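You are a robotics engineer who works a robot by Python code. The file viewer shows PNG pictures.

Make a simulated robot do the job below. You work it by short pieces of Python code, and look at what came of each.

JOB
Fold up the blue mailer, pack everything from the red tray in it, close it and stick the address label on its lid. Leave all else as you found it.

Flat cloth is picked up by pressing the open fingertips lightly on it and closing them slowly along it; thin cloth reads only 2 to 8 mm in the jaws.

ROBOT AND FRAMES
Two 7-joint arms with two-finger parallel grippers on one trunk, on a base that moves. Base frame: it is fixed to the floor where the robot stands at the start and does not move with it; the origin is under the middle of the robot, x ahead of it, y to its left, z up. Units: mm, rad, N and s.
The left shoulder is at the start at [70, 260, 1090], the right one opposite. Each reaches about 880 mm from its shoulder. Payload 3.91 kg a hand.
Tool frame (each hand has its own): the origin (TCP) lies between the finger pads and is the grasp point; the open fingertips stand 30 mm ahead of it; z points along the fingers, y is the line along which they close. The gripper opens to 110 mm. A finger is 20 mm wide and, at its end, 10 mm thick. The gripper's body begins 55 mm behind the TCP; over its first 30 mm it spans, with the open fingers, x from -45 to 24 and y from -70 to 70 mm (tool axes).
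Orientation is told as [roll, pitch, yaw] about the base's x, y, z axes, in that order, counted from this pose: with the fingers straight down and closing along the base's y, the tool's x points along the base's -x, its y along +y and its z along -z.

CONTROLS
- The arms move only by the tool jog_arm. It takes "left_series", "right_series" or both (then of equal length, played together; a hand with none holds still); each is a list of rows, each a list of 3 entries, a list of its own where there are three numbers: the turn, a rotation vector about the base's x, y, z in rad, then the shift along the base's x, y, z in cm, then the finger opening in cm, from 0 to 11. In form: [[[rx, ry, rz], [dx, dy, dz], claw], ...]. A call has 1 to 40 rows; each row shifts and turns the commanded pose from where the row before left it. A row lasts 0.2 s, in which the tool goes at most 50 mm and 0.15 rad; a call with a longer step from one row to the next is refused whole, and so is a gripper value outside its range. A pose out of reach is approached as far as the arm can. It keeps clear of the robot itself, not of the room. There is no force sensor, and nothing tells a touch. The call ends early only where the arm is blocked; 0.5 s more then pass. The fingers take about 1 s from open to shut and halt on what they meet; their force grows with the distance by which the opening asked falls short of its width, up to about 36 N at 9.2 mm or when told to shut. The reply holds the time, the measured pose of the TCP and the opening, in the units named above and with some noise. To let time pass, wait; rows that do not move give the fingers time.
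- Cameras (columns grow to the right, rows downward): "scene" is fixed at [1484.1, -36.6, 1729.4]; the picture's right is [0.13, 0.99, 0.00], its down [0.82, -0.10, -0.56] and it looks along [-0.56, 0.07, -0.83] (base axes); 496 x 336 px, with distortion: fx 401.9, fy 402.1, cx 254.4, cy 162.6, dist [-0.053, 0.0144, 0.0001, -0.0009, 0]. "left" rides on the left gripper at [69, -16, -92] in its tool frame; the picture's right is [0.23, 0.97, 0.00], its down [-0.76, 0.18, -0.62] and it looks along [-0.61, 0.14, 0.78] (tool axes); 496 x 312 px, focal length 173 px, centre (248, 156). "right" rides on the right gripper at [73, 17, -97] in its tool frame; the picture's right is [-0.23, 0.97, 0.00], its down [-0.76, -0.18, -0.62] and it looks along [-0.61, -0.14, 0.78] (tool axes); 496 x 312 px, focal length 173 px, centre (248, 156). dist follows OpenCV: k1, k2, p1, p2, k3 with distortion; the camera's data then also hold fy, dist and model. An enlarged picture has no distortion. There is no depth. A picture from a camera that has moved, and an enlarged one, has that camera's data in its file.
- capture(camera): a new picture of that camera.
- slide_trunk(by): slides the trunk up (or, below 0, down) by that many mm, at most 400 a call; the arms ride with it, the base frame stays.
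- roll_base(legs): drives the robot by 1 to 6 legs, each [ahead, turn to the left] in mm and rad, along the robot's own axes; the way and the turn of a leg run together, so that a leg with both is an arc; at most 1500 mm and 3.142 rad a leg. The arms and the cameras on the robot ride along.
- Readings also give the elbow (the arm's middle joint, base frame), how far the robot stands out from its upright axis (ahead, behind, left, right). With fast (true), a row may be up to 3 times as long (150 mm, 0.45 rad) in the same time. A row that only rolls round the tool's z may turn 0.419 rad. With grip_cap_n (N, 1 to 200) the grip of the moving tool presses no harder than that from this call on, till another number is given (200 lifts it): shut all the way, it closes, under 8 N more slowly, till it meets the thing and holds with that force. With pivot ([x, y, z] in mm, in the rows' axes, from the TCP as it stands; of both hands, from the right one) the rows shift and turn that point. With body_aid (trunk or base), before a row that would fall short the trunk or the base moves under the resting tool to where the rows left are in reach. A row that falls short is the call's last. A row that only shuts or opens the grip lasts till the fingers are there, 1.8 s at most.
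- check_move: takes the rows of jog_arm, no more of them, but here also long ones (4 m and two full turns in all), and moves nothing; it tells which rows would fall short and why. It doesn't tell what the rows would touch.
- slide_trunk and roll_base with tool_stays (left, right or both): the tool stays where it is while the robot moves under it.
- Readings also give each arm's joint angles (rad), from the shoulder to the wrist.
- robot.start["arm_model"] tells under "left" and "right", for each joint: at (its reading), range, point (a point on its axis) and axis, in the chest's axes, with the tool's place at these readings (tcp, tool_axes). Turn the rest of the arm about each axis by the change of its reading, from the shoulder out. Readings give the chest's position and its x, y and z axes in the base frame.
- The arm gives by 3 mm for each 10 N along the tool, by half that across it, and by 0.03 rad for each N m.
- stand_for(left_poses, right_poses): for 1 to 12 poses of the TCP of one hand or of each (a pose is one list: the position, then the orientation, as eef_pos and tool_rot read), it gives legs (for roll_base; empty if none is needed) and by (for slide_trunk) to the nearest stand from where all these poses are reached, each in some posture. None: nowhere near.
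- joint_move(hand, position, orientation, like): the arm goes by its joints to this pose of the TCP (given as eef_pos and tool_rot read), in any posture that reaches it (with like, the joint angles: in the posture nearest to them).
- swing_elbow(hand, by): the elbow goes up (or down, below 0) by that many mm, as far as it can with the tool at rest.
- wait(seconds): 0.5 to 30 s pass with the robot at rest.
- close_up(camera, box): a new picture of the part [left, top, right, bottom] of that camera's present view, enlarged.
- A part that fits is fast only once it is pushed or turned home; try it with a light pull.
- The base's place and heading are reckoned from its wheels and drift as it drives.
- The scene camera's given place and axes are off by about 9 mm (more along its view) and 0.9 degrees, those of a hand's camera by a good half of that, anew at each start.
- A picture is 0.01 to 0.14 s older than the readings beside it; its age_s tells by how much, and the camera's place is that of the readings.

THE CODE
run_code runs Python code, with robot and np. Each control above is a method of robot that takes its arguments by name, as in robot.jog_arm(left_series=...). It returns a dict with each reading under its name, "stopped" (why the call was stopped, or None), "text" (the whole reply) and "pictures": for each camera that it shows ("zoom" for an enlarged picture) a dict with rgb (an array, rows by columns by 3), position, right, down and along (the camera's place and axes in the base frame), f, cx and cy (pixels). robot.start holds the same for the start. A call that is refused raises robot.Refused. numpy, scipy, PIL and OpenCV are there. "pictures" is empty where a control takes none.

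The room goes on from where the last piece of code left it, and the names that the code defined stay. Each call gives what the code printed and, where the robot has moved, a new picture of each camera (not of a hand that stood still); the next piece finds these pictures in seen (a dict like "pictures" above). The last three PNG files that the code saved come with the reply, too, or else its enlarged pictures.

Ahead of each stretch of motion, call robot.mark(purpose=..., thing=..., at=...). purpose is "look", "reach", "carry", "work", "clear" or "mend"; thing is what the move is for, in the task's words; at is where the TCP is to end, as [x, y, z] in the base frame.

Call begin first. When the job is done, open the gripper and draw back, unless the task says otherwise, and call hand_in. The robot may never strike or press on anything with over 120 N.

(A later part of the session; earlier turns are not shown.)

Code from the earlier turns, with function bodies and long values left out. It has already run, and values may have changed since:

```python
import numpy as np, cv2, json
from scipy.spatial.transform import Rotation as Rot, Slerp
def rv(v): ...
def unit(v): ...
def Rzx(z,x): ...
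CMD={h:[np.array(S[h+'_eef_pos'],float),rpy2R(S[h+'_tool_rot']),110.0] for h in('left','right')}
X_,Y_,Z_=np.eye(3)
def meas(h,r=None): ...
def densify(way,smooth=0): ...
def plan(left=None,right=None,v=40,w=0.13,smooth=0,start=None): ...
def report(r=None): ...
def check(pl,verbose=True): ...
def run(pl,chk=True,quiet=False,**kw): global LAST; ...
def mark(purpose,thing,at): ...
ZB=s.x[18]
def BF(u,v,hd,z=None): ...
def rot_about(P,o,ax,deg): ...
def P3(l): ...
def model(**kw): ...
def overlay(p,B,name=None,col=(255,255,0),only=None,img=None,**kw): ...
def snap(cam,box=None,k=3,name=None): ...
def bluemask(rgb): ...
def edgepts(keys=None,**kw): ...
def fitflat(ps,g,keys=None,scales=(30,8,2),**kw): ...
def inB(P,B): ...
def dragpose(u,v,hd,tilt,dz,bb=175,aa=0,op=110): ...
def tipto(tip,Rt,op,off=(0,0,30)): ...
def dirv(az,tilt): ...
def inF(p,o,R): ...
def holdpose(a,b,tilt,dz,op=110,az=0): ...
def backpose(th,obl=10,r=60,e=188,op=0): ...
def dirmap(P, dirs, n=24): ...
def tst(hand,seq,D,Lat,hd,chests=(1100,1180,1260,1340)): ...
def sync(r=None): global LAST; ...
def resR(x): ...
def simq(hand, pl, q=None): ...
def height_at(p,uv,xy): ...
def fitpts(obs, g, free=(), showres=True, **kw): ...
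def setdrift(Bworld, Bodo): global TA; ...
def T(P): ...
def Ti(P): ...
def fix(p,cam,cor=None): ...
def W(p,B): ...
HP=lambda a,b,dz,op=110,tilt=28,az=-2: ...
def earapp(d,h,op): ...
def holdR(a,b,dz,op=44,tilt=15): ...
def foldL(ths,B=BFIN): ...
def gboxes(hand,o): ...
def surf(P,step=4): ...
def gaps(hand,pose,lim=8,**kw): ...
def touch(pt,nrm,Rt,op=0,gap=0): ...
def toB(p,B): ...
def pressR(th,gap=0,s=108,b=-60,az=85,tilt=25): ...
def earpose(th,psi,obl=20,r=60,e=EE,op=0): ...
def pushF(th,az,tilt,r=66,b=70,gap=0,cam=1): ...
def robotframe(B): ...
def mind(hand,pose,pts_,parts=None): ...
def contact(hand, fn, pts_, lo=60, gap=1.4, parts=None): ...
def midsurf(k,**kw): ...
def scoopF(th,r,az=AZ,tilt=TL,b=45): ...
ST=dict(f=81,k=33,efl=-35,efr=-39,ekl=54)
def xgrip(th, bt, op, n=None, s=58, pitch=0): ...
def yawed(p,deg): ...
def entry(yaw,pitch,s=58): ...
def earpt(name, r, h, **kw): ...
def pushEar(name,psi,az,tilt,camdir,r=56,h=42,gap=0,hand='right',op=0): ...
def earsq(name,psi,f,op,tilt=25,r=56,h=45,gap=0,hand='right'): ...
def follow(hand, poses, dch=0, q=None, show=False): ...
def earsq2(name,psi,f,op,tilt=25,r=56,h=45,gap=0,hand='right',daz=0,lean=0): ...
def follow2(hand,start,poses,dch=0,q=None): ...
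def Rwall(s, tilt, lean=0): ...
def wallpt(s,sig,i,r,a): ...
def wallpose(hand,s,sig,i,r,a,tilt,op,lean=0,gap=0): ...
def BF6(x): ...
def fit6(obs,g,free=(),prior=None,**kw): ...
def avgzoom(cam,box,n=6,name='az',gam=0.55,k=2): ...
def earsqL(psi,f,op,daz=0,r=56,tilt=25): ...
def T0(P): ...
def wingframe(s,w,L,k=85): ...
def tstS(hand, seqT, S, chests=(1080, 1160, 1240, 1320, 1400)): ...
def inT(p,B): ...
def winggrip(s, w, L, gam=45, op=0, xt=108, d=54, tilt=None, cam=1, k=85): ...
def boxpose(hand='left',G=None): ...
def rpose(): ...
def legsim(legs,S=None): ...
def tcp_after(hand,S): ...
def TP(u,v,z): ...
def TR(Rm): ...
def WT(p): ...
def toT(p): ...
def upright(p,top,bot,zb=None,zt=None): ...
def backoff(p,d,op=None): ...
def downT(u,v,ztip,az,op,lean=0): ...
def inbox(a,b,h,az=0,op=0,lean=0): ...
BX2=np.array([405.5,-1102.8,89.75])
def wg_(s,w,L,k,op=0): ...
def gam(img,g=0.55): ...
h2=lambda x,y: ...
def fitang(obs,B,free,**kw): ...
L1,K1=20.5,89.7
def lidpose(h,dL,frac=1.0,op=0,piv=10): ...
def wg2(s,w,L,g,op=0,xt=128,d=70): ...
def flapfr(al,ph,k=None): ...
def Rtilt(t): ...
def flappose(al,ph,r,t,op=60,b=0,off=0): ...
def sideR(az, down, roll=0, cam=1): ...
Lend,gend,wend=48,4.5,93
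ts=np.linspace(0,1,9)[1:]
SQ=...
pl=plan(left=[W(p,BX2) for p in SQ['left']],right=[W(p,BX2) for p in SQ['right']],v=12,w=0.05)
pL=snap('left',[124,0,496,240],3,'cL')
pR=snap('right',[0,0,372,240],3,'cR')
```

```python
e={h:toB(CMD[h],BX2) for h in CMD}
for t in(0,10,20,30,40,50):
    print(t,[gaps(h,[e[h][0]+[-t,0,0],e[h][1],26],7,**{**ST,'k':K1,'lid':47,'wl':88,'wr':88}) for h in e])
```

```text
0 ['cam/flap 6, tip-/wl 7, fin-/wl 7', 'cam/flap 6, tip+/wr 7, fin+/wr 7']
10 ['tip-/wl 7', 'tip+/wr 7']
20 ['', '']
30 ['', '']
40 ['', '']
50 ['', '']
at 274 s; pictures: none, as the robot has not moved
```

```python
S=rpose();S[1]-=48
mark('clear','lid of the blue mailer',tcp_after('right',S))
r=run({h:[[CMD[h][0],CMD[h][1],26]] for h in CMD},chk=False,grip_cap_n=200)
r=robot.roll_base(legs=[[-48,0]]);print(r['stopped']);sync(r);report();print(rpose())
for h in CMD: print(toB(CMD[h],BX2)[0].round(1))
```

```text
left [ 954.6 -771.9 1020.7] err [-0.6 -1.2  0.7] rot err [ 0.     0.    -0.002] open 25.8 q [ 2.1  -0.35 -2.41  2.39 -1.36 -0.74  1.3 ] elb [ 998. -856. 1394.]
  right [1139.4 -651.4 1020.1] err [ 1.  -0.5  0.1] rot err [-0.003  0.002  0.002] open 26.2 q [ 2.09 -0.32 -2.46  2.44 -1.37 -0.81  1.33] elb [1188. -728. 1392.]
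  t 274.5 chest [1299.1, -1118.3, 1237.3] stopped None
None
  left [ 983.5 -815.1 1022. ] err [0. 0. 0.] rot err [0. 0. 0.] open 25.8 q [ 2.1  -0.35 -2.41  2.39 -1.36 -0.74  1.3 ] elb [1022. -898. 1395.]
  right [1165.7 -693.5 1021.6] err [0. 0. 0.] rot err [0. 0. 0.] open 26.2 q [ 2.09 -0.33 -2.46  2.44 -1.37 -0.81  1.33] elb [1212. -768. 1389.]
  t 275.8 chest [1327.0, -1160.9, 1238.0] stopped None
[  391.7220973  -1690.63307154    89.75036675]
[-112.9  110.1  119.1]
[-110.9 -109.   118.7]
at 276 s; pictures: scene, right, left
```

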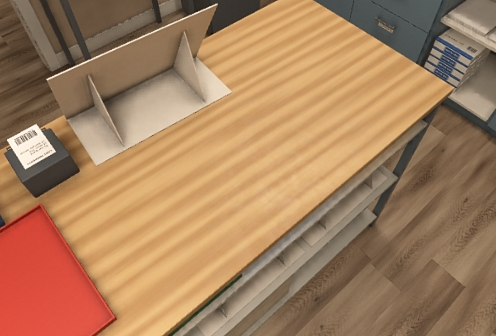

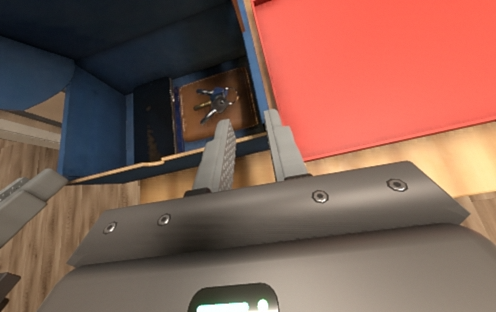

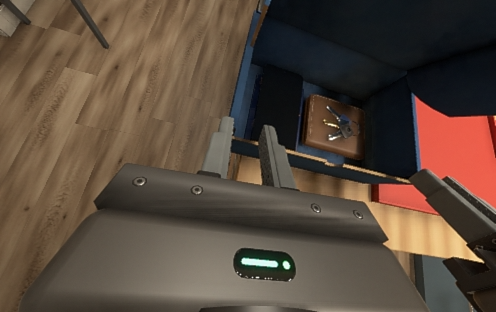

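```python
pL=snap('left',[170,0,496,210],3,'cL');pR=snap('right',[0,0,326,210],3,'cR')
for nm,p in(('oL',pL),('oR',pR)):
    img=gam(p['rgb'],0.45).copy()
    overlay(p,BF(*BX2),nm,img=img,col=(255,255,0),only=('lid','w','back','flap','s','front'),**{**ST,'k':85,'lid':25,'wl':86,'wr':86})
```

```text
at 276 s; pictures: cR.png, oL.png, oR.png
```

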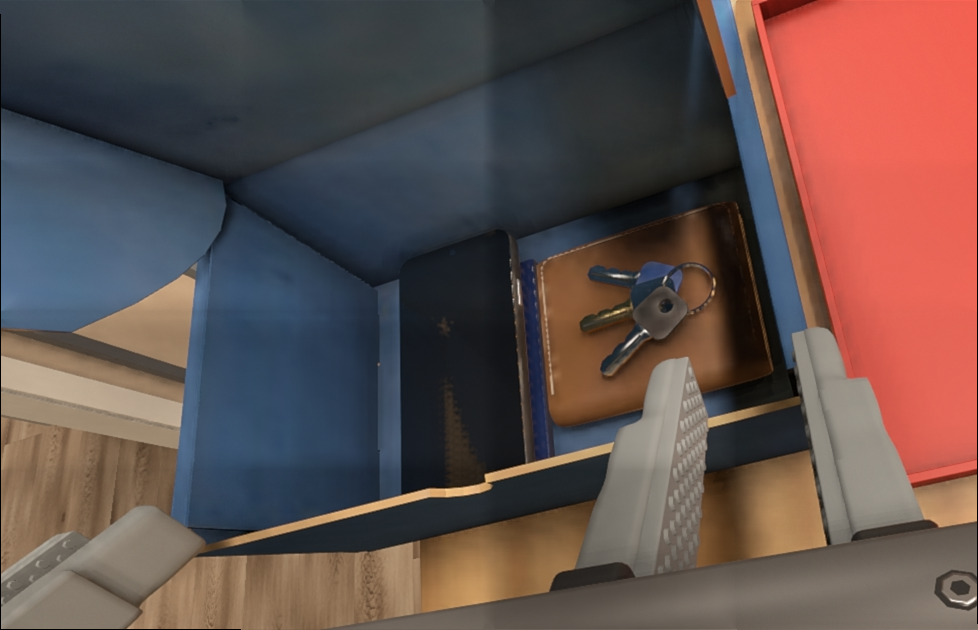

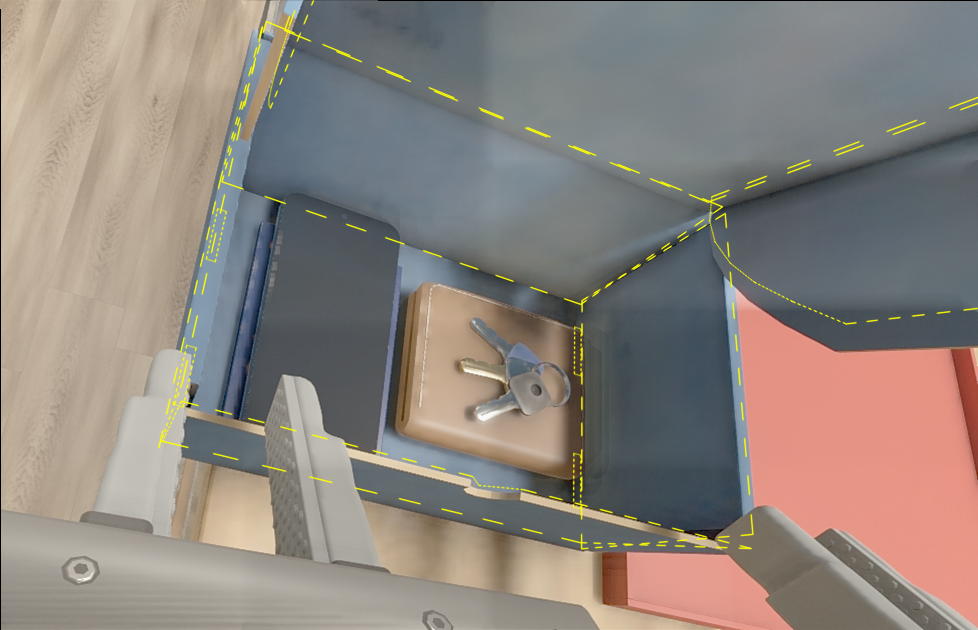

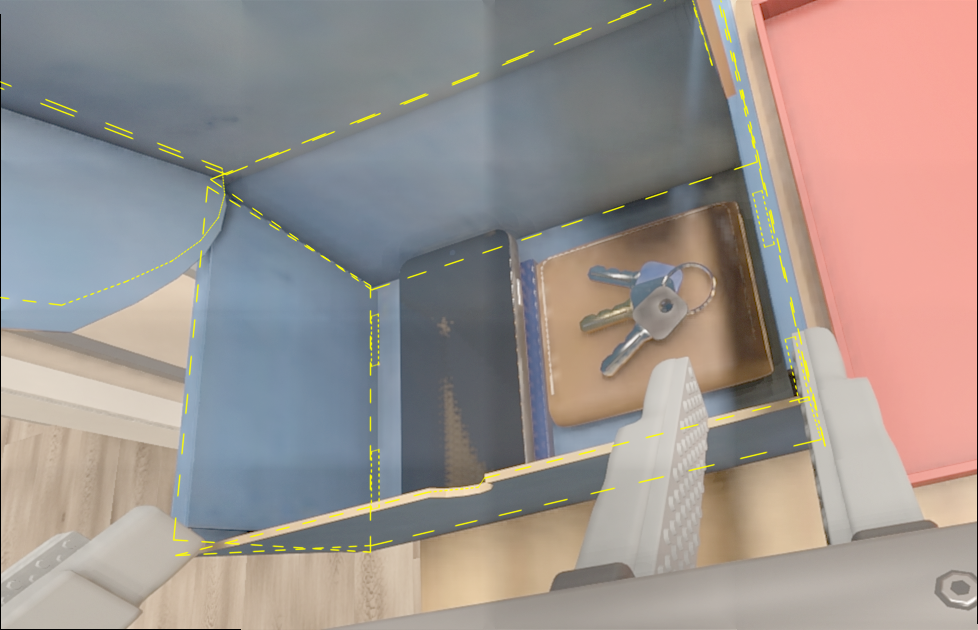

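```python
obs=[(pL,('wr',6),(838,349)),(pR,('wl',6),(73,331)),(pR,('front',3),(428,492)),(pR,('front',5),(488,478)),(pL,('front',3),(466,482)),(pL,('front',5),(523,494)),
(pL,(80,-117.5,0),(582,303)),(pR,(80,117.5,0),(378,287)),(pL,('wr',0),(712,205)),(pR,('wl',0),(224,180))]
x=fitpts(obs,BX2,free=('lid','k','f'),**{**ST,'wl':87,'wr':87,'k':85,'lid':30})
x=fitpts(obs,BX2,free=('lid',),**{**ST,'wl':87,'wr':87,'k':85,'lid':30})
a=avgzoom('left',[215,0,315,63],name='a1',gam=0.6);b=avgzoom('right',[190,0,290,63],name='a2',gam=0.6)
```

```text
fit [  406.1 -1104.2    89.6    22.7    89.3    83.6] {'lid': np.float64(22.7), 'k': np.float64(89.3), 'f': np.float64(83.6)} res [-1. -1.  1. -2.  1.  3. -3.  3.  7. -3.  0. -2. -6. -0.  0. -1.  2.  4.
 -3. -0.]
fit [  405.9 -1106.1    89.7    27.4] {'lid': np.float64(27.4)} res [ -6. -10.   6. -10.   1.   9.  -3.   9.   7.   3.   0.   4.  -6.   2.
  -0.   2.   1.  -3.  -2.  -7.]
at 276 s; pictures: a1.png, a2.png
```

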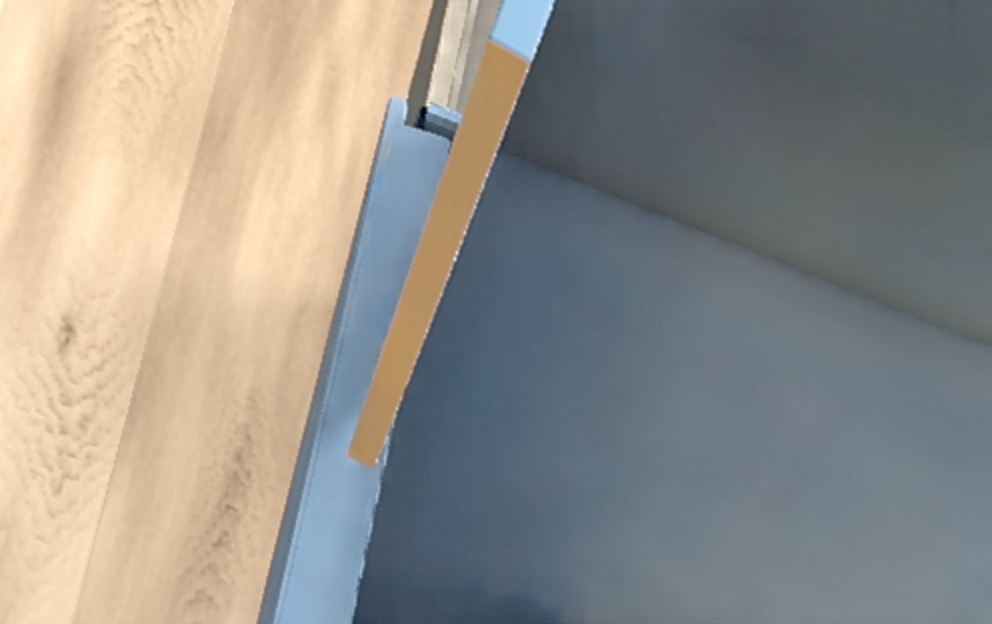

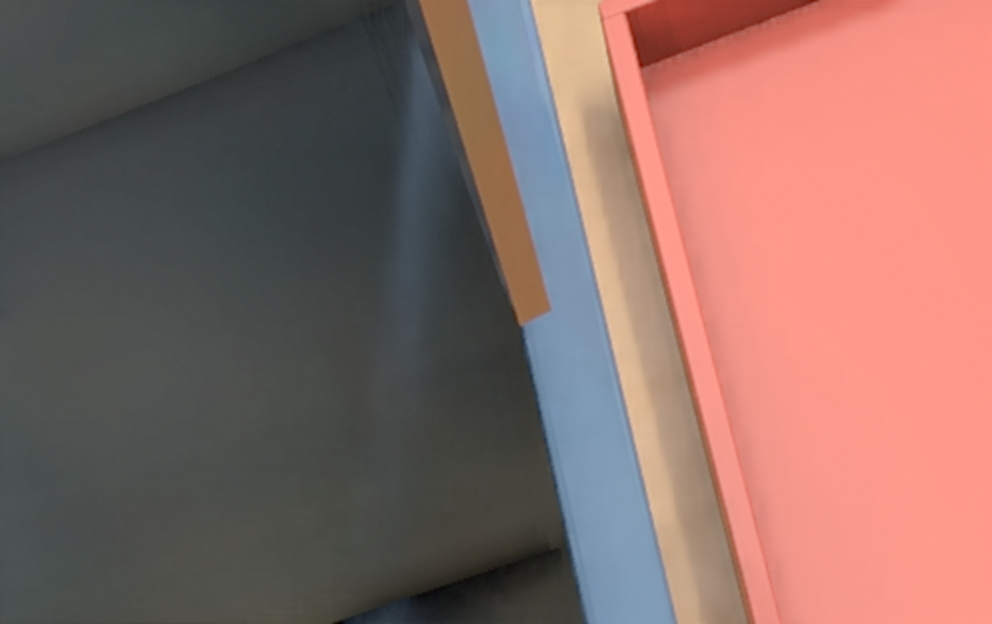

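```python
BX3=np.array([406.1,-1104.2,89.6]);K2=89.3
S2={**ST,'k':K2,'lid':22.7,'wl':87,'wr':87,'flap':6}
def Rmix(A,B,t): return A@Rot.from_rotvec(Rot.from_matrix(A.T@B).as_rotvec()*t).as_matrix()
eL=toB(CMD['left'],BX3);eR=toB(CMD['right'],BX3)
RS=sideR(-95,35)
stead=tipto([98.5,68,55],RS,40)
print('stead',stead[0].round(0),gaps('left',stead,12,**S2),'|',gaps('left',stead,5,**{**S2,'k':85.5}))
pathL=[[np.array([-110,150,128.]),Rmix(eL[1],RS,0.2),28],[np.array([-60,185,125.]),Rmix(eL[1],RS,0.5),32],[np.array([40,190,110.]),Rmix(eL[1],RS,0.85),38],[np.array([108,175,100.]),RS,40],[stead[0]+[7,25,10],RS,40]]
f0=flappose(68,6,66,6,b=35);print(f0[0].round(0))
pathR=[[np.array([-115,-105,165.]),Rmix(eR[1],f0[1],0.3),32],[np.array([-100,-70,260.]),Rmix(eR[1],f0[1],0.65),45],[np.array([-55,-10,350.]),Rmix(eR[1],f0[1],0.9),58],[f0[0]+[6,0,32],f0[1],60]]
pl=plan(left=[W(p,BX3) for p in pathL],right=[W(p,BX3) for p in pathR],smooth=25)
print(check(pl))
for i in range(len(pl['left'])):
    l_,r_=toB(pl['left'][i],BX3),toB(pl['right'][i],BX3)
    print(i,l_[0].round(0),r_[0].round(0),gaps('left',l_,15,**S2),'|',gaps('right',r_,15,**S2))
simq('left',pl);simq('right',pl)
```

```text
stead [101.  92.  72.] tip+/back 7, fin+/back 11, tip-/back 9, fin-/back 11, tip+/lid 7, fin+/lid 9, fin-/ekl 11, fin-/sl 10 | tip+/back 1, tip+/lid 1, fin+/lid 4
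[ -3.  35. 320.]
check(13 rows): right hand would fall short: row 13 (row 13: the arm would meet the robot's body; short by 9.0 mm and 0.017 rad; the last pose is in reach with the trunk moved by -50.0 mm; with body_aid the robot looks for a place from which the rows are in reach)
False
0 [-111.  120.  121.] [-110. -108.  128.] tip+/front 14, tip-/front 15 | 
1 [-110.  139.  125.] [-113. -106.  147.]  | 
2 [-102.  154.  127.] [-113. -103.  166.]  | 
3 [-87. 166. 127.] [-110.  -94.  195.]  | 
4 [-71. 177. 126.] [-106.  -84.  223.]  | 
5 [-50. 184. 123.] [-101.  -73.  251.]  | 
6 [-24. 187. 120.] [-92. -59. 276.]  | 
7 [  4. 188. 115.] [-80. -44. 299.]  | 
8 [ 31. 189. 111.] [-69. -28. 323.]  | 
9 [ 66. 184. 106.] [-55. -12. 344.]  | 
10 [101. 172. 100.] [-33.   7. 351.]  | 
11 [108. 136.  88.] [ -9.  26. 352.] tip+/lid 15, tip-/sl 14 | 
12 [108. 117.  82.] [  3.  35. 352.] tip+/back 14, tip+/lid 14 | 
left end q [ 1.53  0.29 -1.99  0.76 -0.45  1.06 -0.59] elbow [ 802. -978. 1211.] worst err 0.0
right end q [ 2.35 -0.34 -2.38  0.9  -1.12  1.12 -0.34] elbow [1241. -818. 1469.] worst err 0.0
at 276 s; pictures: scene
```

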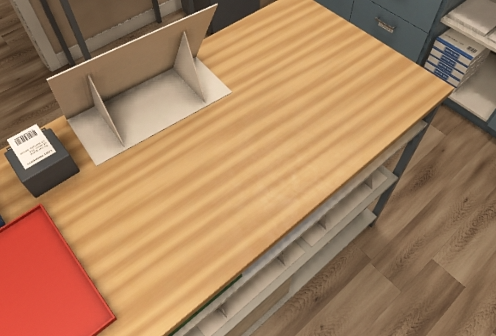

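```python
def flappose2(al,ph,r1,t,op=60,b=0,off=0,k=None,rho=2.0):
    # no-slip contact: r1 is where the tip's near (-x) edge lies; the far edge takes over after the tip has rolled flat
    cr,e,n=flapfr(al,ph,k);Rt=Rtilt(t);w=10-rho
    if Rt[:,0]@n>=0: c=cr+e*r1+n*(1.4+rho+off);xs=-w
    else: c=cr+e*(r1-2*w)+n*(1.4+rho+off);xs=w
    return [c+Y_*b-Rt@np.array([xs,0,30.-rho]),Rt,op]
FS=[(68,6,12),(58,13,16),(49,23,20),(45,40,22),(45,60,24),(43,80,25),(38,97,25),(31,105,25),(23,103,25)]
for bb in(35,20):
  for t0 in(10,14):
    f0=flappose2(68,6,66,t0,b=bb,k=K2)
    pathR=[[np.array([-115,-105,165.]),Rmix(eR[1],f0[1],0.3),32],[np.array([-100,-70,260.]),Rmix(eR[1],f0[1],0.65),45],[np.array([-58,-10,345.]),Rmix(eR[1],f0[1],0.9),58],[f0[0]+[4,0,24],f0[1],60]]
    pl=plan(right=[W(p,BX3) for p in pathR+[flappose2(a_,p_,66,max(t,t0),b=bb,k=K2) for a_,p_,t in FS]],smooth=10)
    print(bb,t0,check(pl))
```

```text
check(17 rows): right hand would fall short: row 12, 13, 14 (row 12: the arm would meet the other arm; short by 18.0 mm and 0.035 rad; the last pose is in reach with the trunk moved by -350.0 mm; with body_aid the robot looks for a place from which the rows are in reach)
35 10 False
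check(17 rows): right hand would fall short: row 12, 13, 14 (row 12: the arm would meet the other arm; short by 19.0 mm and 0.017 rad; the last pose is in reach with the trunk moved by -350.0 mm; with body_aid the robot looks for a place from which the rows are in reach)
35 14 False
check(17 rows): right hand would fall short: row 13, 14 (row 13: the arm would meet the other arm; short by 19.0 mm and 0.017 rad; the last pose is in reach with the trunk moved by -50.0 mm; with body_aid the robot looks for a place from which the rows are in reach)
20 10 False
check(17 rows): right hand would fall short: row 13, 14 (row 13: the arm would meet the other arm; short by 26.0 mm and 0.035 rad; the last pose is in reach with the trunk moved by -50.0 mm; with body_aid the robot looks for a place from which the rows are in reach)
20 14 False
at 276 s; pictures: scene
```

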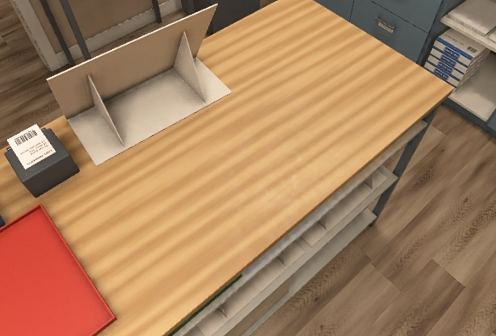

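```python
def cat(*pls):
    out={'left':[],'right':[]};cur=dict(CMD)
    for p in pls:
        n=len(next(iter(p.values())))
        for h in out:
            out[h]+=list(p[h]) if h in p else [cur[h]]*n
            cur[h]=out[h][-1]
    return out
def endof(pl,st=None):
    s=dict(st or CMD);s.update({h:pl[h][-1] for h in pl});return s
for bb in(35,20):
  for t0 in(10,14):
    f0=flappose2(68,6,66,t0,b=bb,k=K2)
    pathR=[[np.array([-115,-105,165.]),Rmix(eR[1],f0[1],0.3),32],[np.array([-100,-70,260.]),Rmix(eR[1],f0[1],0.65),45],[np.array([-58,-10,345.]),Rmix(eR[1],f0[1],0.9),58],[f0[0]+[4,0,24],f0[1],60]]
    pA=plan(left=[W(p,BX3) for p in pathL],right=[W(p,BX3) for p in pathR],smooth=25)
    pB=plan(left=[W(stead,BX3)],right=[W(flappose2(a_,p_,66,max(t,t0),b=bb,k=K2),BX3) for a_,p_,t in FS],start=endof(pA),v=25)
    print(bb,t0,check(cat(pA,pB)))
```

```text
check(25 rows): every row is in reach
35 10 True
check(25 rows): every row is in reach
35 14 True
check(25 rows): every row is in reach
20 10 True
check(25 rows): every row is in reach
20 14 True
at 276 s; pictures: scene
```

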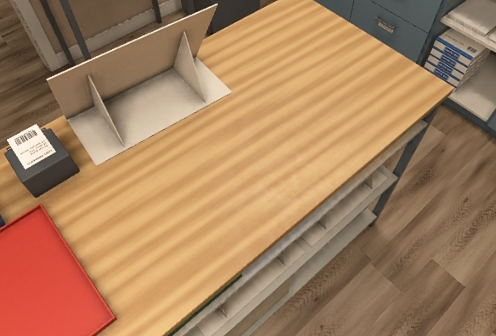

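```python
bb=25
f0=flappose2(68,6,66,13,b=bb,k=K2)
pathR=[[np.array([-115,-105,165.]),Rmix(eR[1],f0[1],0.3),32],[np.array([-102,-70,260.]),Rmix(eR[1],f0[1],0.65),45],[np.array([-66,-15,347.]),Rmix(eR[1],f0[1],0.9),58],[f0[0]+[4,0,26],f0[1],60]]
pA=plan(left=[W(p,BX3) for p in pathL],right=[W(p,BX3) for p in pathR],smooth=25)
for p in densify([eR]+[toB(q,BX3) for q in pA['right']])[::5]:
    g=gaps('right',p,10,**{**S2,'flap':0})+gaps('right',p,10,**{**S2,'flap':14})
    if g: print(p[0].round(0),g)
mark('reach','flap of the blue mailer',pA['right'][-1][0]);r=run(pA)
```

```text
left [ 855.2 -630.9  985.1] err [-2.7  4.1  0. ] rot err [-0.003 -0.004  0.   ] open 40.1 q [ 1.53  0.29 -2.02  0.76 -0.39  1.08 -0.54] elb [ 799. -975. 1210.]
  right [ 992.5 -675.6 1247.8] err [-2.5  0.6 -0.5] rot err [ 0.001  0.001 -0.001] open 60.0 q [ 2.37 -0.2  -2.16  1.15 -1.14  0.79 -0.22] elb [1273. -790. 1489.]
  t 279.3 chest [1326.0, -1157.2, 1238.8] stopped None
at 279 s; pictures: scene, right, left
```

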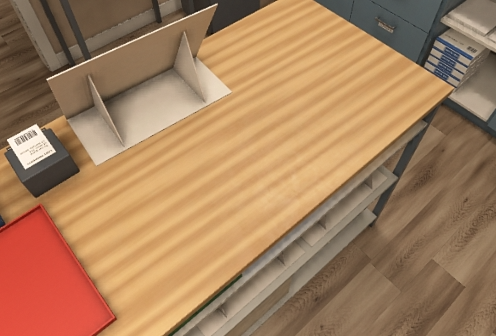

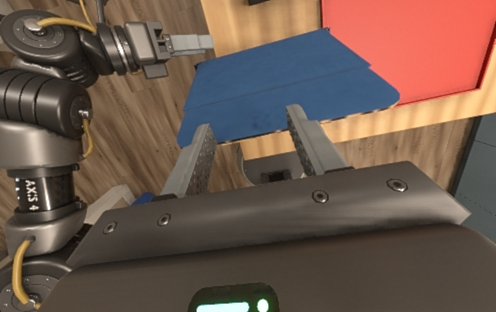

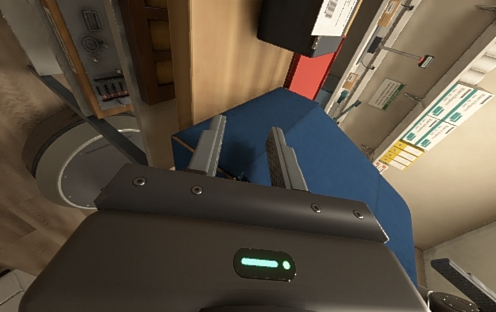

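```python
pL=snap('left',[150,60,470,300],3,'cL');pR=snap('right',[150,10,430,170],4,'cR')
for nm,p in(('oL',pL),('oR',pR)):
    img=gam(p['rgb'],0.6).copy()
    overlay(p,BF(*BX3),nm,img=img,col=(255,255,0),only=('lid','back','flap'),**S2)
```

```text
at 279 s; pictures: cR.png, oL.png, oR.png
```

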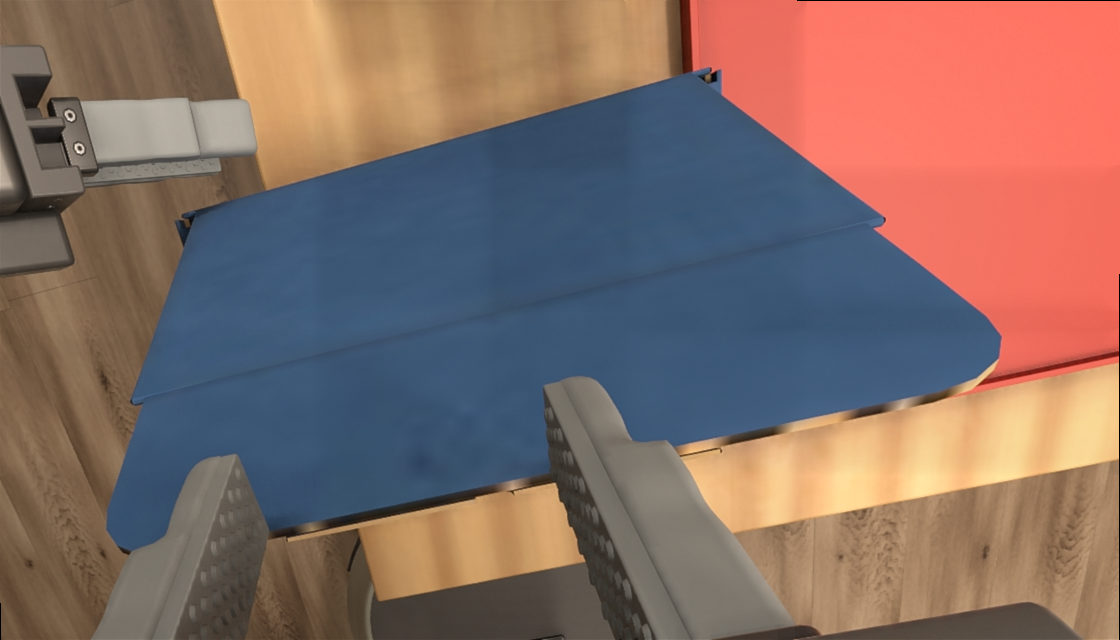

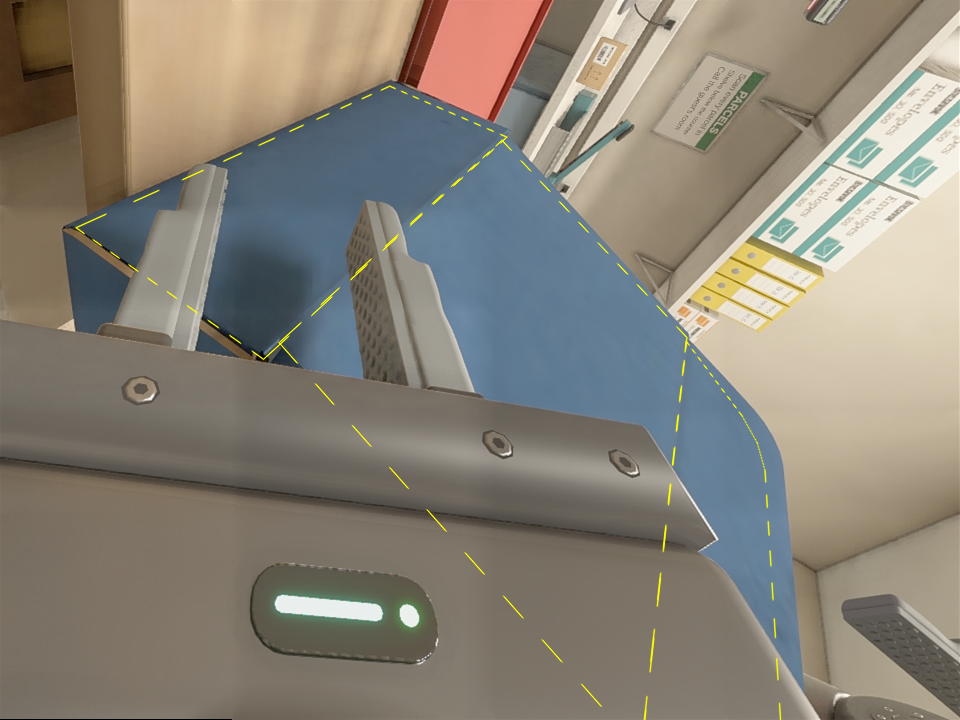

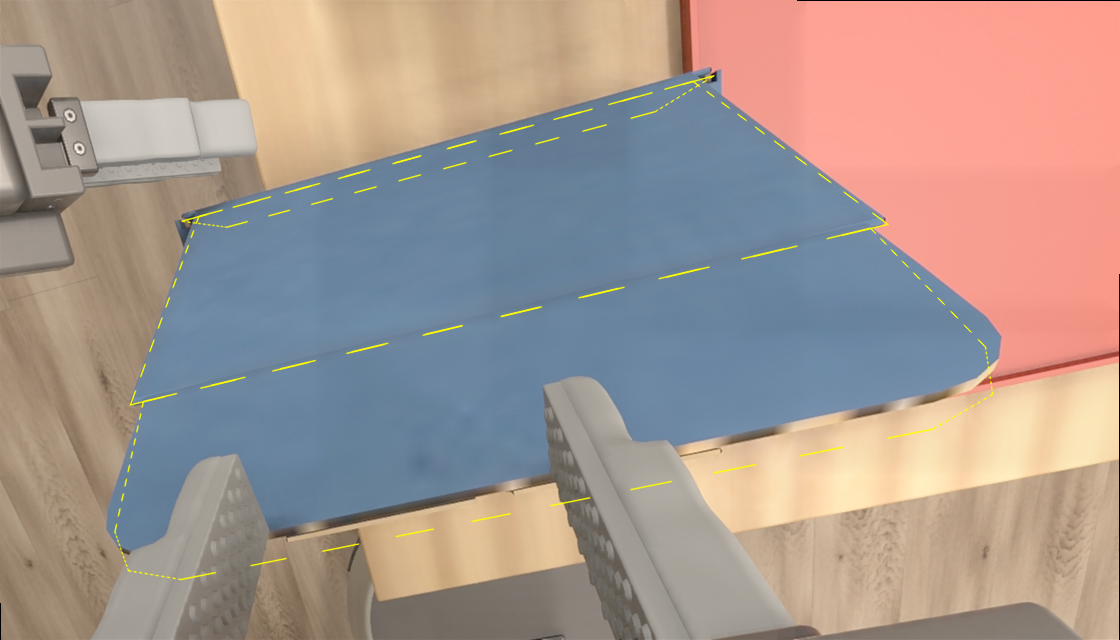

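```python
BX3=np.array([406.1,-1103.5,89.6])
stead=tipto([98.0,68,55],RS,40)
FS1=[(68,0,13),(62,6,15),(55,14,17),(49,24,20),(46,40,22),(45,56,24)]
seq=[flappose2(68,0,67,13,b=bb,k=K2,off=3)]+[flappose2(a_,p_,67,t,b=bb,k=K2) for a_,p_,t in FS1[1:]]
print(toB(CMD['right'],BX3)[0].round(0),[p[0].round(0).tolist() for p in seq])
p1=plan(left=[W(stead,BX3)],right=[W(seq[0],BX3)],v=15)
p2=plan(right=[W(p,BX3) for p in seq[1:]],start=endof(p1),v=18,smooth=5)
pl=cat(p1,p2);print(len(pl['left']))
mark('work','flap of the blue mailer',pl['right'][-1][0]);r=run(pl)
```

```text
[ -2.  25. 345.] [[3.0, 25.0, 324.0], [-28.0, 25.0, 310.0], [-60.0, 25.0, 289.0], [-85.0, 25.0, 263.0], [-100.0, 25.0, 237.0], [-103.0, 25.0, 215.0]]
12
  left [ 878.4 -623.3  973.8] err [-4.2  3.8 -1.3] rot err [ 0.    -0.002  0.   ] open 40.1 q [ 1.52  0.27 -2.    0.8  -0.39  1.   -0.53] elb [ 804. -968. 1204.]
  right [1050.  -759.1 1116.8] err [ 0.3  1.2 -0.9] rot err [-0.002 -0.001  0.   ] open 60.0 q [ 2.28 -0.1  -1.98  1.92 -1.07  0.13  0.42] elb [1288. -750. 1473.]
  t 282.4 chest [1325.8, -1157.0, 1238.7] stopped None
at 282 s; pictures: scene, right, left
```

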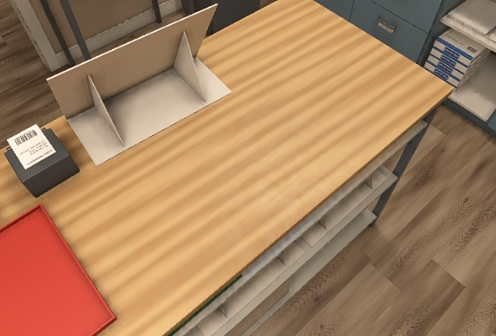

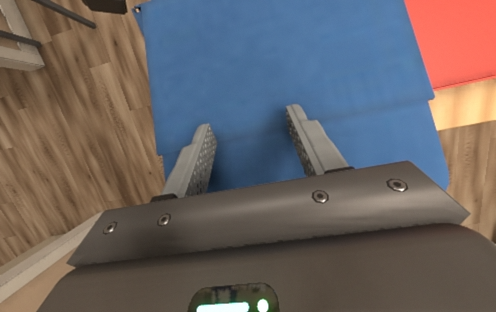

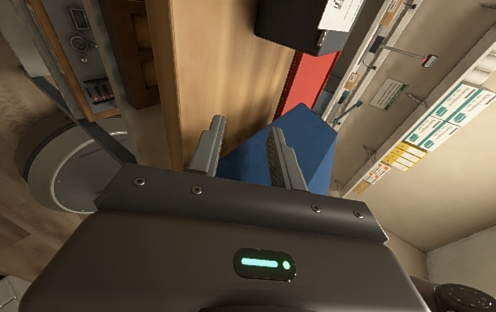

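```python
pL=snap('left',[200,60,400,220],4,'cL');pR=snap('right',[110,0,470,220],3,'cR')
for nm,p in(('oL',pL),('oR',pR)):
    img=gam(p['rgb'],0.7).copy()
    overlay(p,BF(*BX3),nm,img=img,col=(255,255,0),only=('lid','back','flap'),**{**S2,'lid':50,'flap':25})
```

```text
at 282 s; pictures: cR.png, oL.png, oR.png
```

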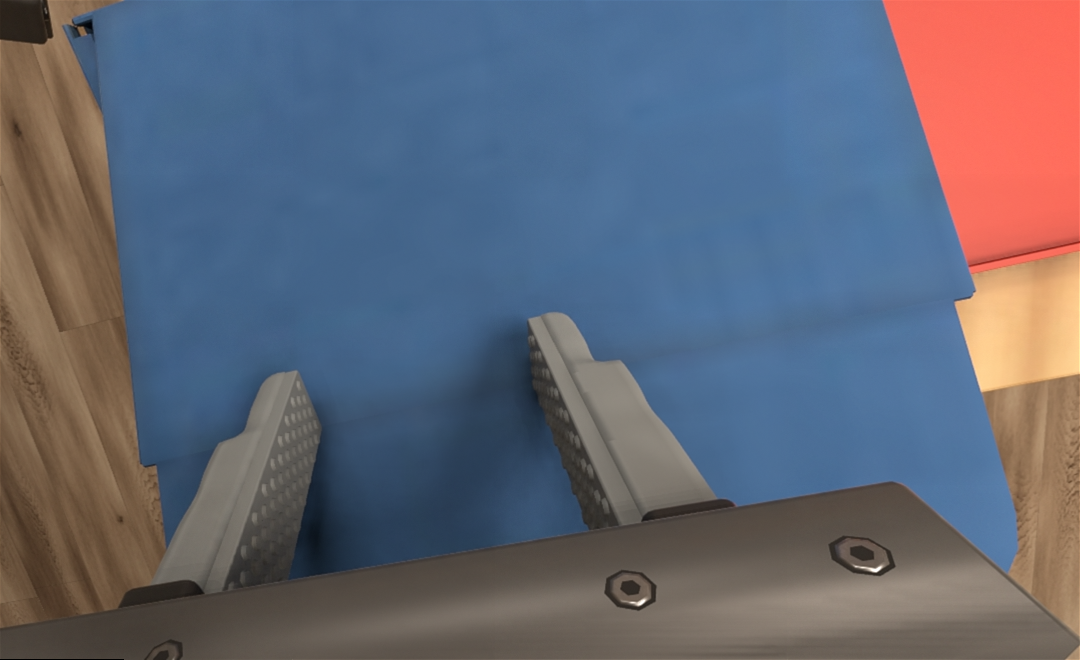

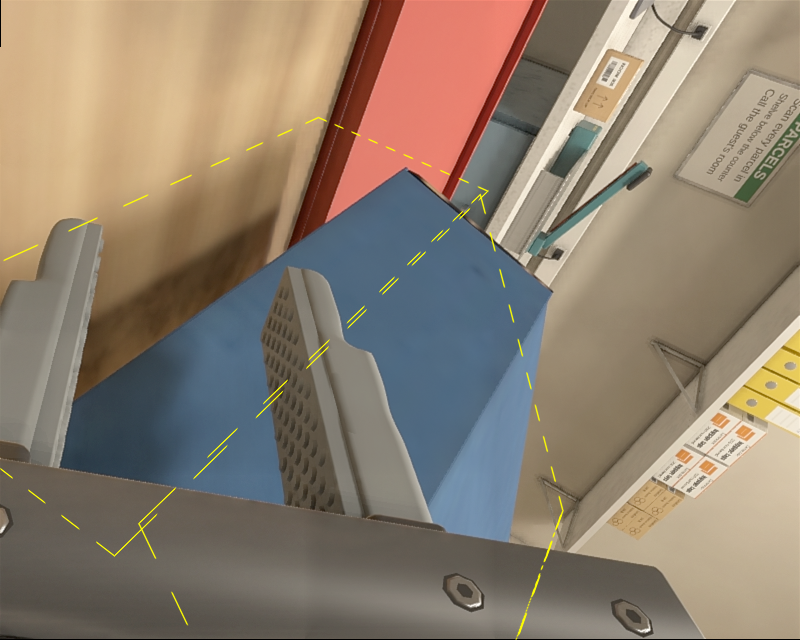

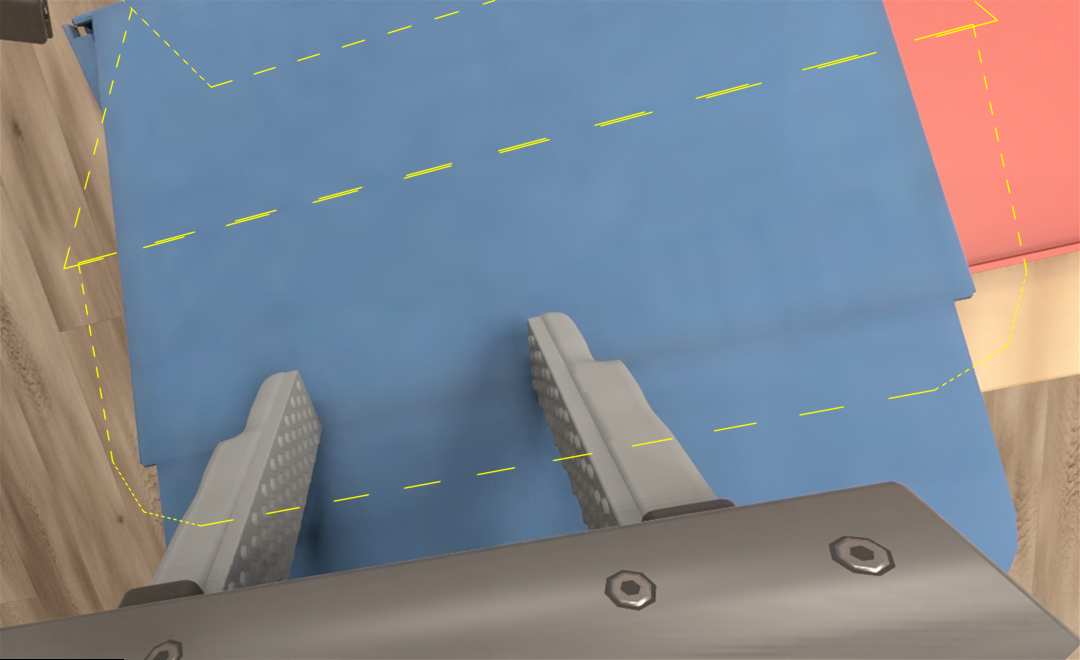

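```python
a=fix(avgzoom('left',[130,80,380,237],name='a1',gam=0.6),'left')
b=fix(avgzoom('right',[100,0,200,63],name='a2',gam=0.6),'right')
```

```text
at 282 s; pictures: a1.png, a2.png
```

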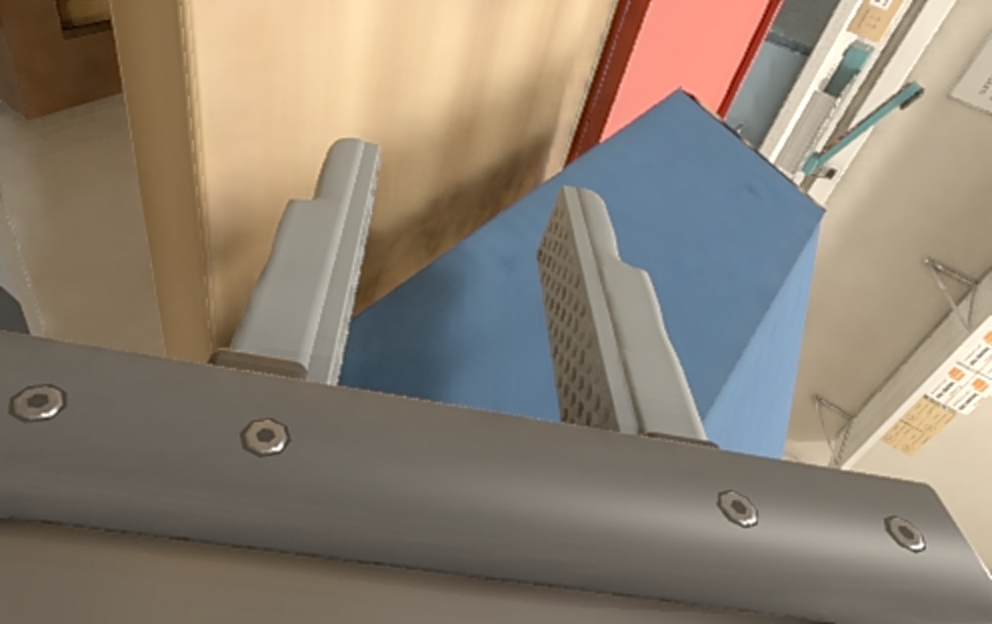

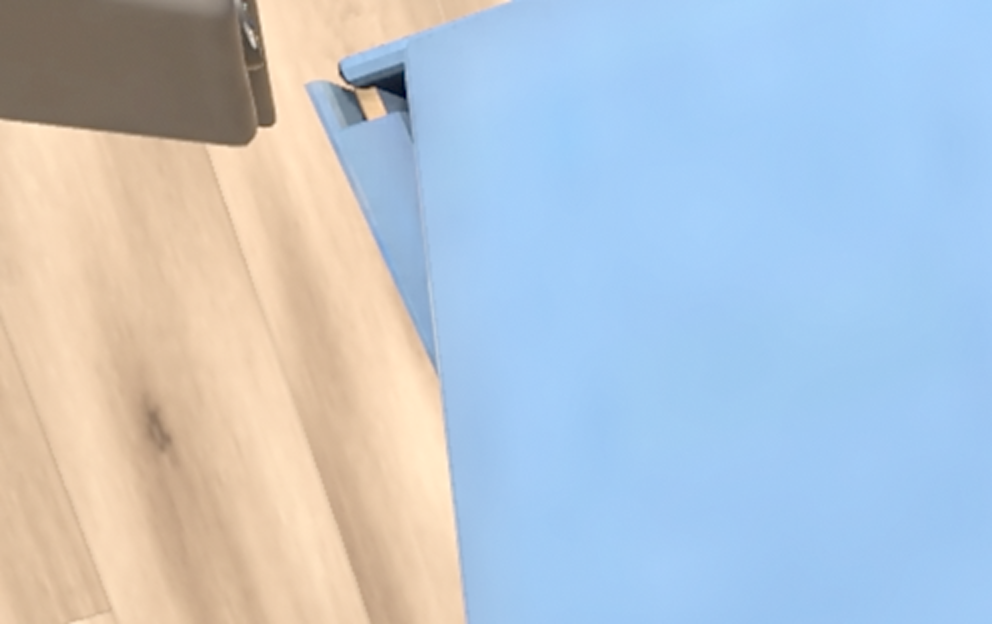

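```python
M=model(**S2);print(M['back'].round(0),M['flap'].round(0)[[0,1,2,7]])
obs=[(pL,('back',0),(407,172)),(pL,('back',3),(550,292)),(pR,('back',2),(75,20)),(pR,('lid',2),(141,463)),(pR,('lid',3),(974,293)),(pR,('flap',7),(1016,520))]
x=fit6(obs,np.r_[BX3,15,-10,0],free=('lid','flap'),prior=lambda x:[ (x[3]-81*np.sin(np.radians(-x[4])))*2,x[5]*3],**{**S2,'k':89.5,'lid':35,'flap':10})
for nm,p in(('oL',pL),('oR',pR)):
    img=gam(p['rgb'],0.7).copy()
    overlay(p,BF6(x),nm,img=img,col=(255,255,0),only=('lid','back','flap','sl','sr'),**{**S2,'k':89.5,'lid':x[6],'flap':x[7]})
```

```text
[[  80. -123.   -1.]
 [  80.  123.   -1.]
 [  81.  123.   83.]
 [  81. -123.   83.]] [[  21. -110.  230.]
 [  21.  110.  230.]
 [  -5.  110.  279.]
 [  -5. -110.  279.]]
fit (u,v,hd,dz,pitch(front up),roll(left up)) [ 4.0780e+02 -1.1063e+03  8.9600e+01  2.3400e+01 -1.6600e+01 -6.0000e-01
  5.2500e+01  1.5000e+00] ('lid', 'flap') res [-1. -2. -0.  4. -1.  0.  1. -2.  1.  1.  0. -1.  0. -2.]
at 282 s; pictures: oL.png, oR.png
```

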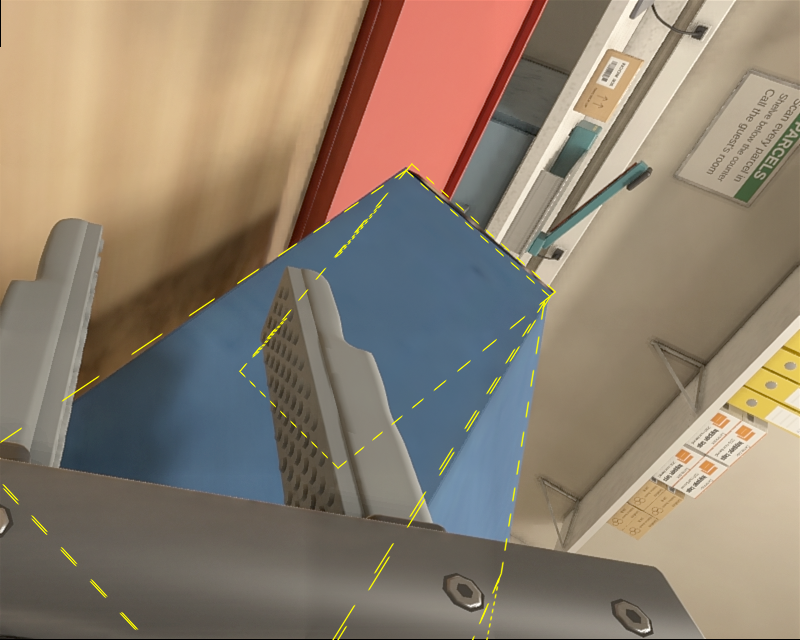

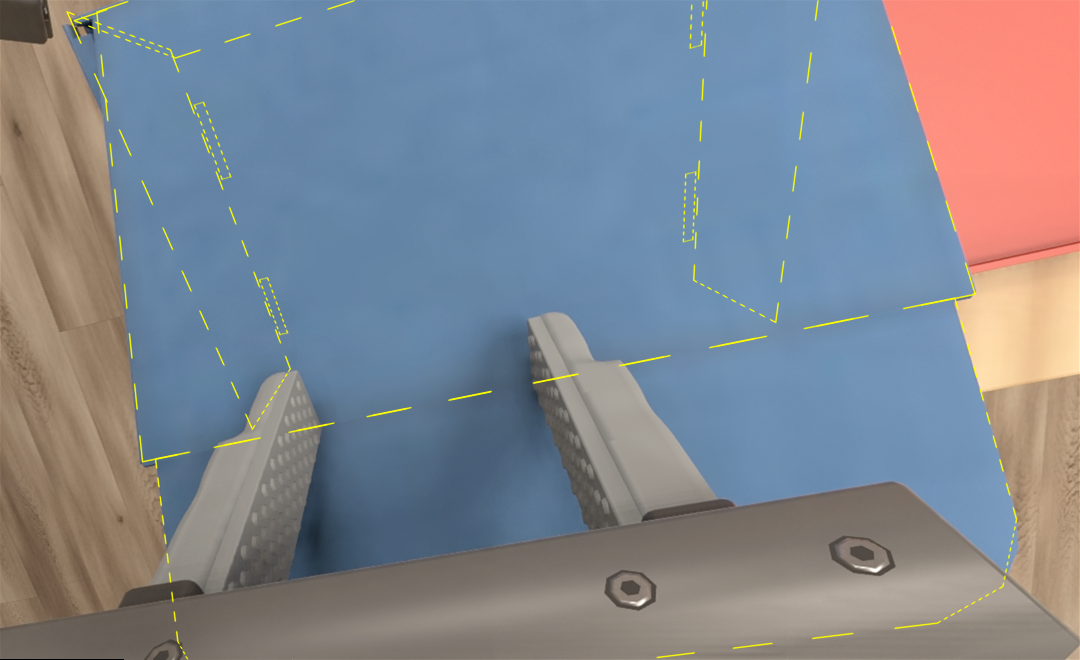

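```python
X6=x.copy();S3={**S2,'k':89.5,'lid':52.5,'flap':1.5,'wl':88,'wr':88}
o6,R6=BF6(X6);fe=o6+R6@np.array([-81,0,-1.4]);BX4=np.r_[T(fe)[:2]+81*np.array([np.cos(np.radians(X6[2])),np.sin(np.radians(X6[2]))]),X6[2]];print(BX4,fe[2]-ZB)
def tilted(th):
    o,R=BF(*BX4);c=o+R@np.array([-81,0,-1.4]);Rn=R@rv(-Y_*np.radians(th));return c-Rn@np.array([-81,0,-1.4]),Rn
for th in(16.6,12,8,4,0):
    o,R=tilted(th);m=meas('left');print(th,gaps('left',[(m[0]-o)@R,R.T@m[1],40],14,**S3))
def lidfr(L,k=89.5):
    P=model(**{**ST,'k':k,'lid':L})['lid'];o=(P[0]+P[1])/2;ex=unit(P[2]-P[1]);n=np.array([ex[2],0,-ex[0]]);return o+2.8*n,ex,n
def lidtouch(L,xx,t=24,op=60,b=25,off=0,k=89.5,rho=2.):
    o,ex,n=lidfr(L,k);Rt=Rtilt(t);xs=-(10-rho) if Rt[:,0]@n>0 else 10-rho
    return [o+ex*xx+n*(rho+off)+Y_*b-Rt@np.array([xs,0,30-rho]),Rt,op]
m=meas('right');tip=m[0]+m[1]@np.array([-8,0,28]);q=(tip-o6)@R6;o_,ex,n=lidfr(52.5);print('tip on lid x,off',(q-o_)@ex,(q-o_)@n-2,q[1])
```

```text
[  407.86381224 -1102.48875921    89.60630111] -1.1206752693657336
16.6 block/sl 14
12 block/back 14, block/sl 12
8 
4 
0 tip+/back 11, fin+/back 13, tip-/back 14, tip+/lid 10, fin+/lid 13, fin-/sl 14
tip on lid x,off 161.08827003912714 -2.6423382794972685 23.866792424778613
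at 282 s; pictures: none, as the robot has not moved
```

```python
seq=[]
for th,xx in((11.5,157),(6,152),(1.5,147),(0,143)):
    o,R=tilted(th);o0,R0_=BF(*BX4);p=lidtouch(52.5,xx,t=24+th,off=-2 if th>1 else -1.5,b=24)
    seq.append([o+R@p[0],R@p[1],60])
print(toB(CMD['right'],BX4)[0].round(0),[toB(p,BX4)[0].round(0).tolist() for p in seq],[np.degrees(np.arcsin(toB(p,BX4)[1][0,2])).round(1) for p in seq])
pl=plan(right=seq,v=10,smooth=3);print(len(pl['right']))
mark('mend','blue mailer',seq[-1][0]);r=run(pl)
```

```text
[-104.   27.  215.] [[-93.0, 24.0, 210.0], [-66.0, 24.0, 208.0], [-43.0, 24.0, 204.0], [-34.0, 24.0, 201.0]] [np.float64(47.0), np.float64(36.0), np.float64(27.0), np.float64(24.0)]
11
  left [ 878.7 -623.7  974.2] err [-3.9  3.4 -0.9] rot err [-0.    -0.004 -0.001] open 40.1 q [ 1.52  0.27 -2.    0.8  -0.39  1.   -0.53] elb [ 804. -972. 1205.]
  right [1012.  -699.6 1102.9] err [-1.9  0.7 -0.9] rot err [-0.001 -0.003  0.   ] open 60.0 q [ 2.19 -0.1  -2.08  1.68 -1.03  0.14  0.2 ] elb [1278. -731. 1446.]
  t 285.7 chest [1324.8, -1158.0, 1240.1] stopped None
at 286 s; pictures: scene, right
```

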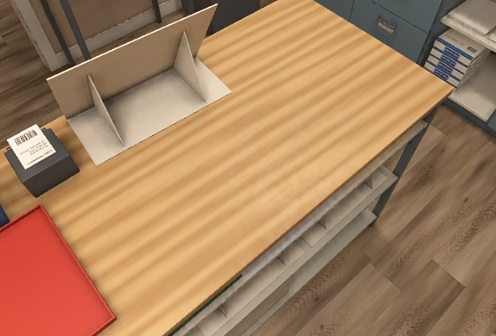

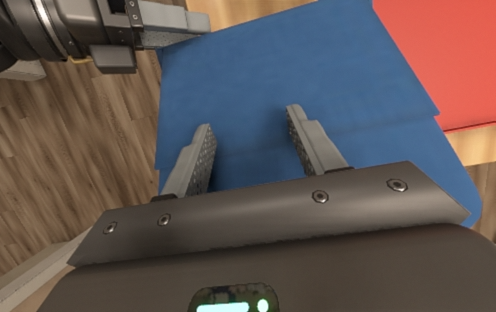

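```python
pL=snap('left',[130,60,400,220],4,'cL');pR=snap('right',[110,0,490,230],3,'cR')
for nm,p in(('oL',pL),('oR',pR)):
    img=gam(p['rgb'],0.7).copy()
    overlay(p,BF(*BX4),nm,img=img,col=(255,255,0),only=('lid','back','flap'),**S3)
```

```text
at 286 s; pictures: cR.png, oL.png, oR.png
```

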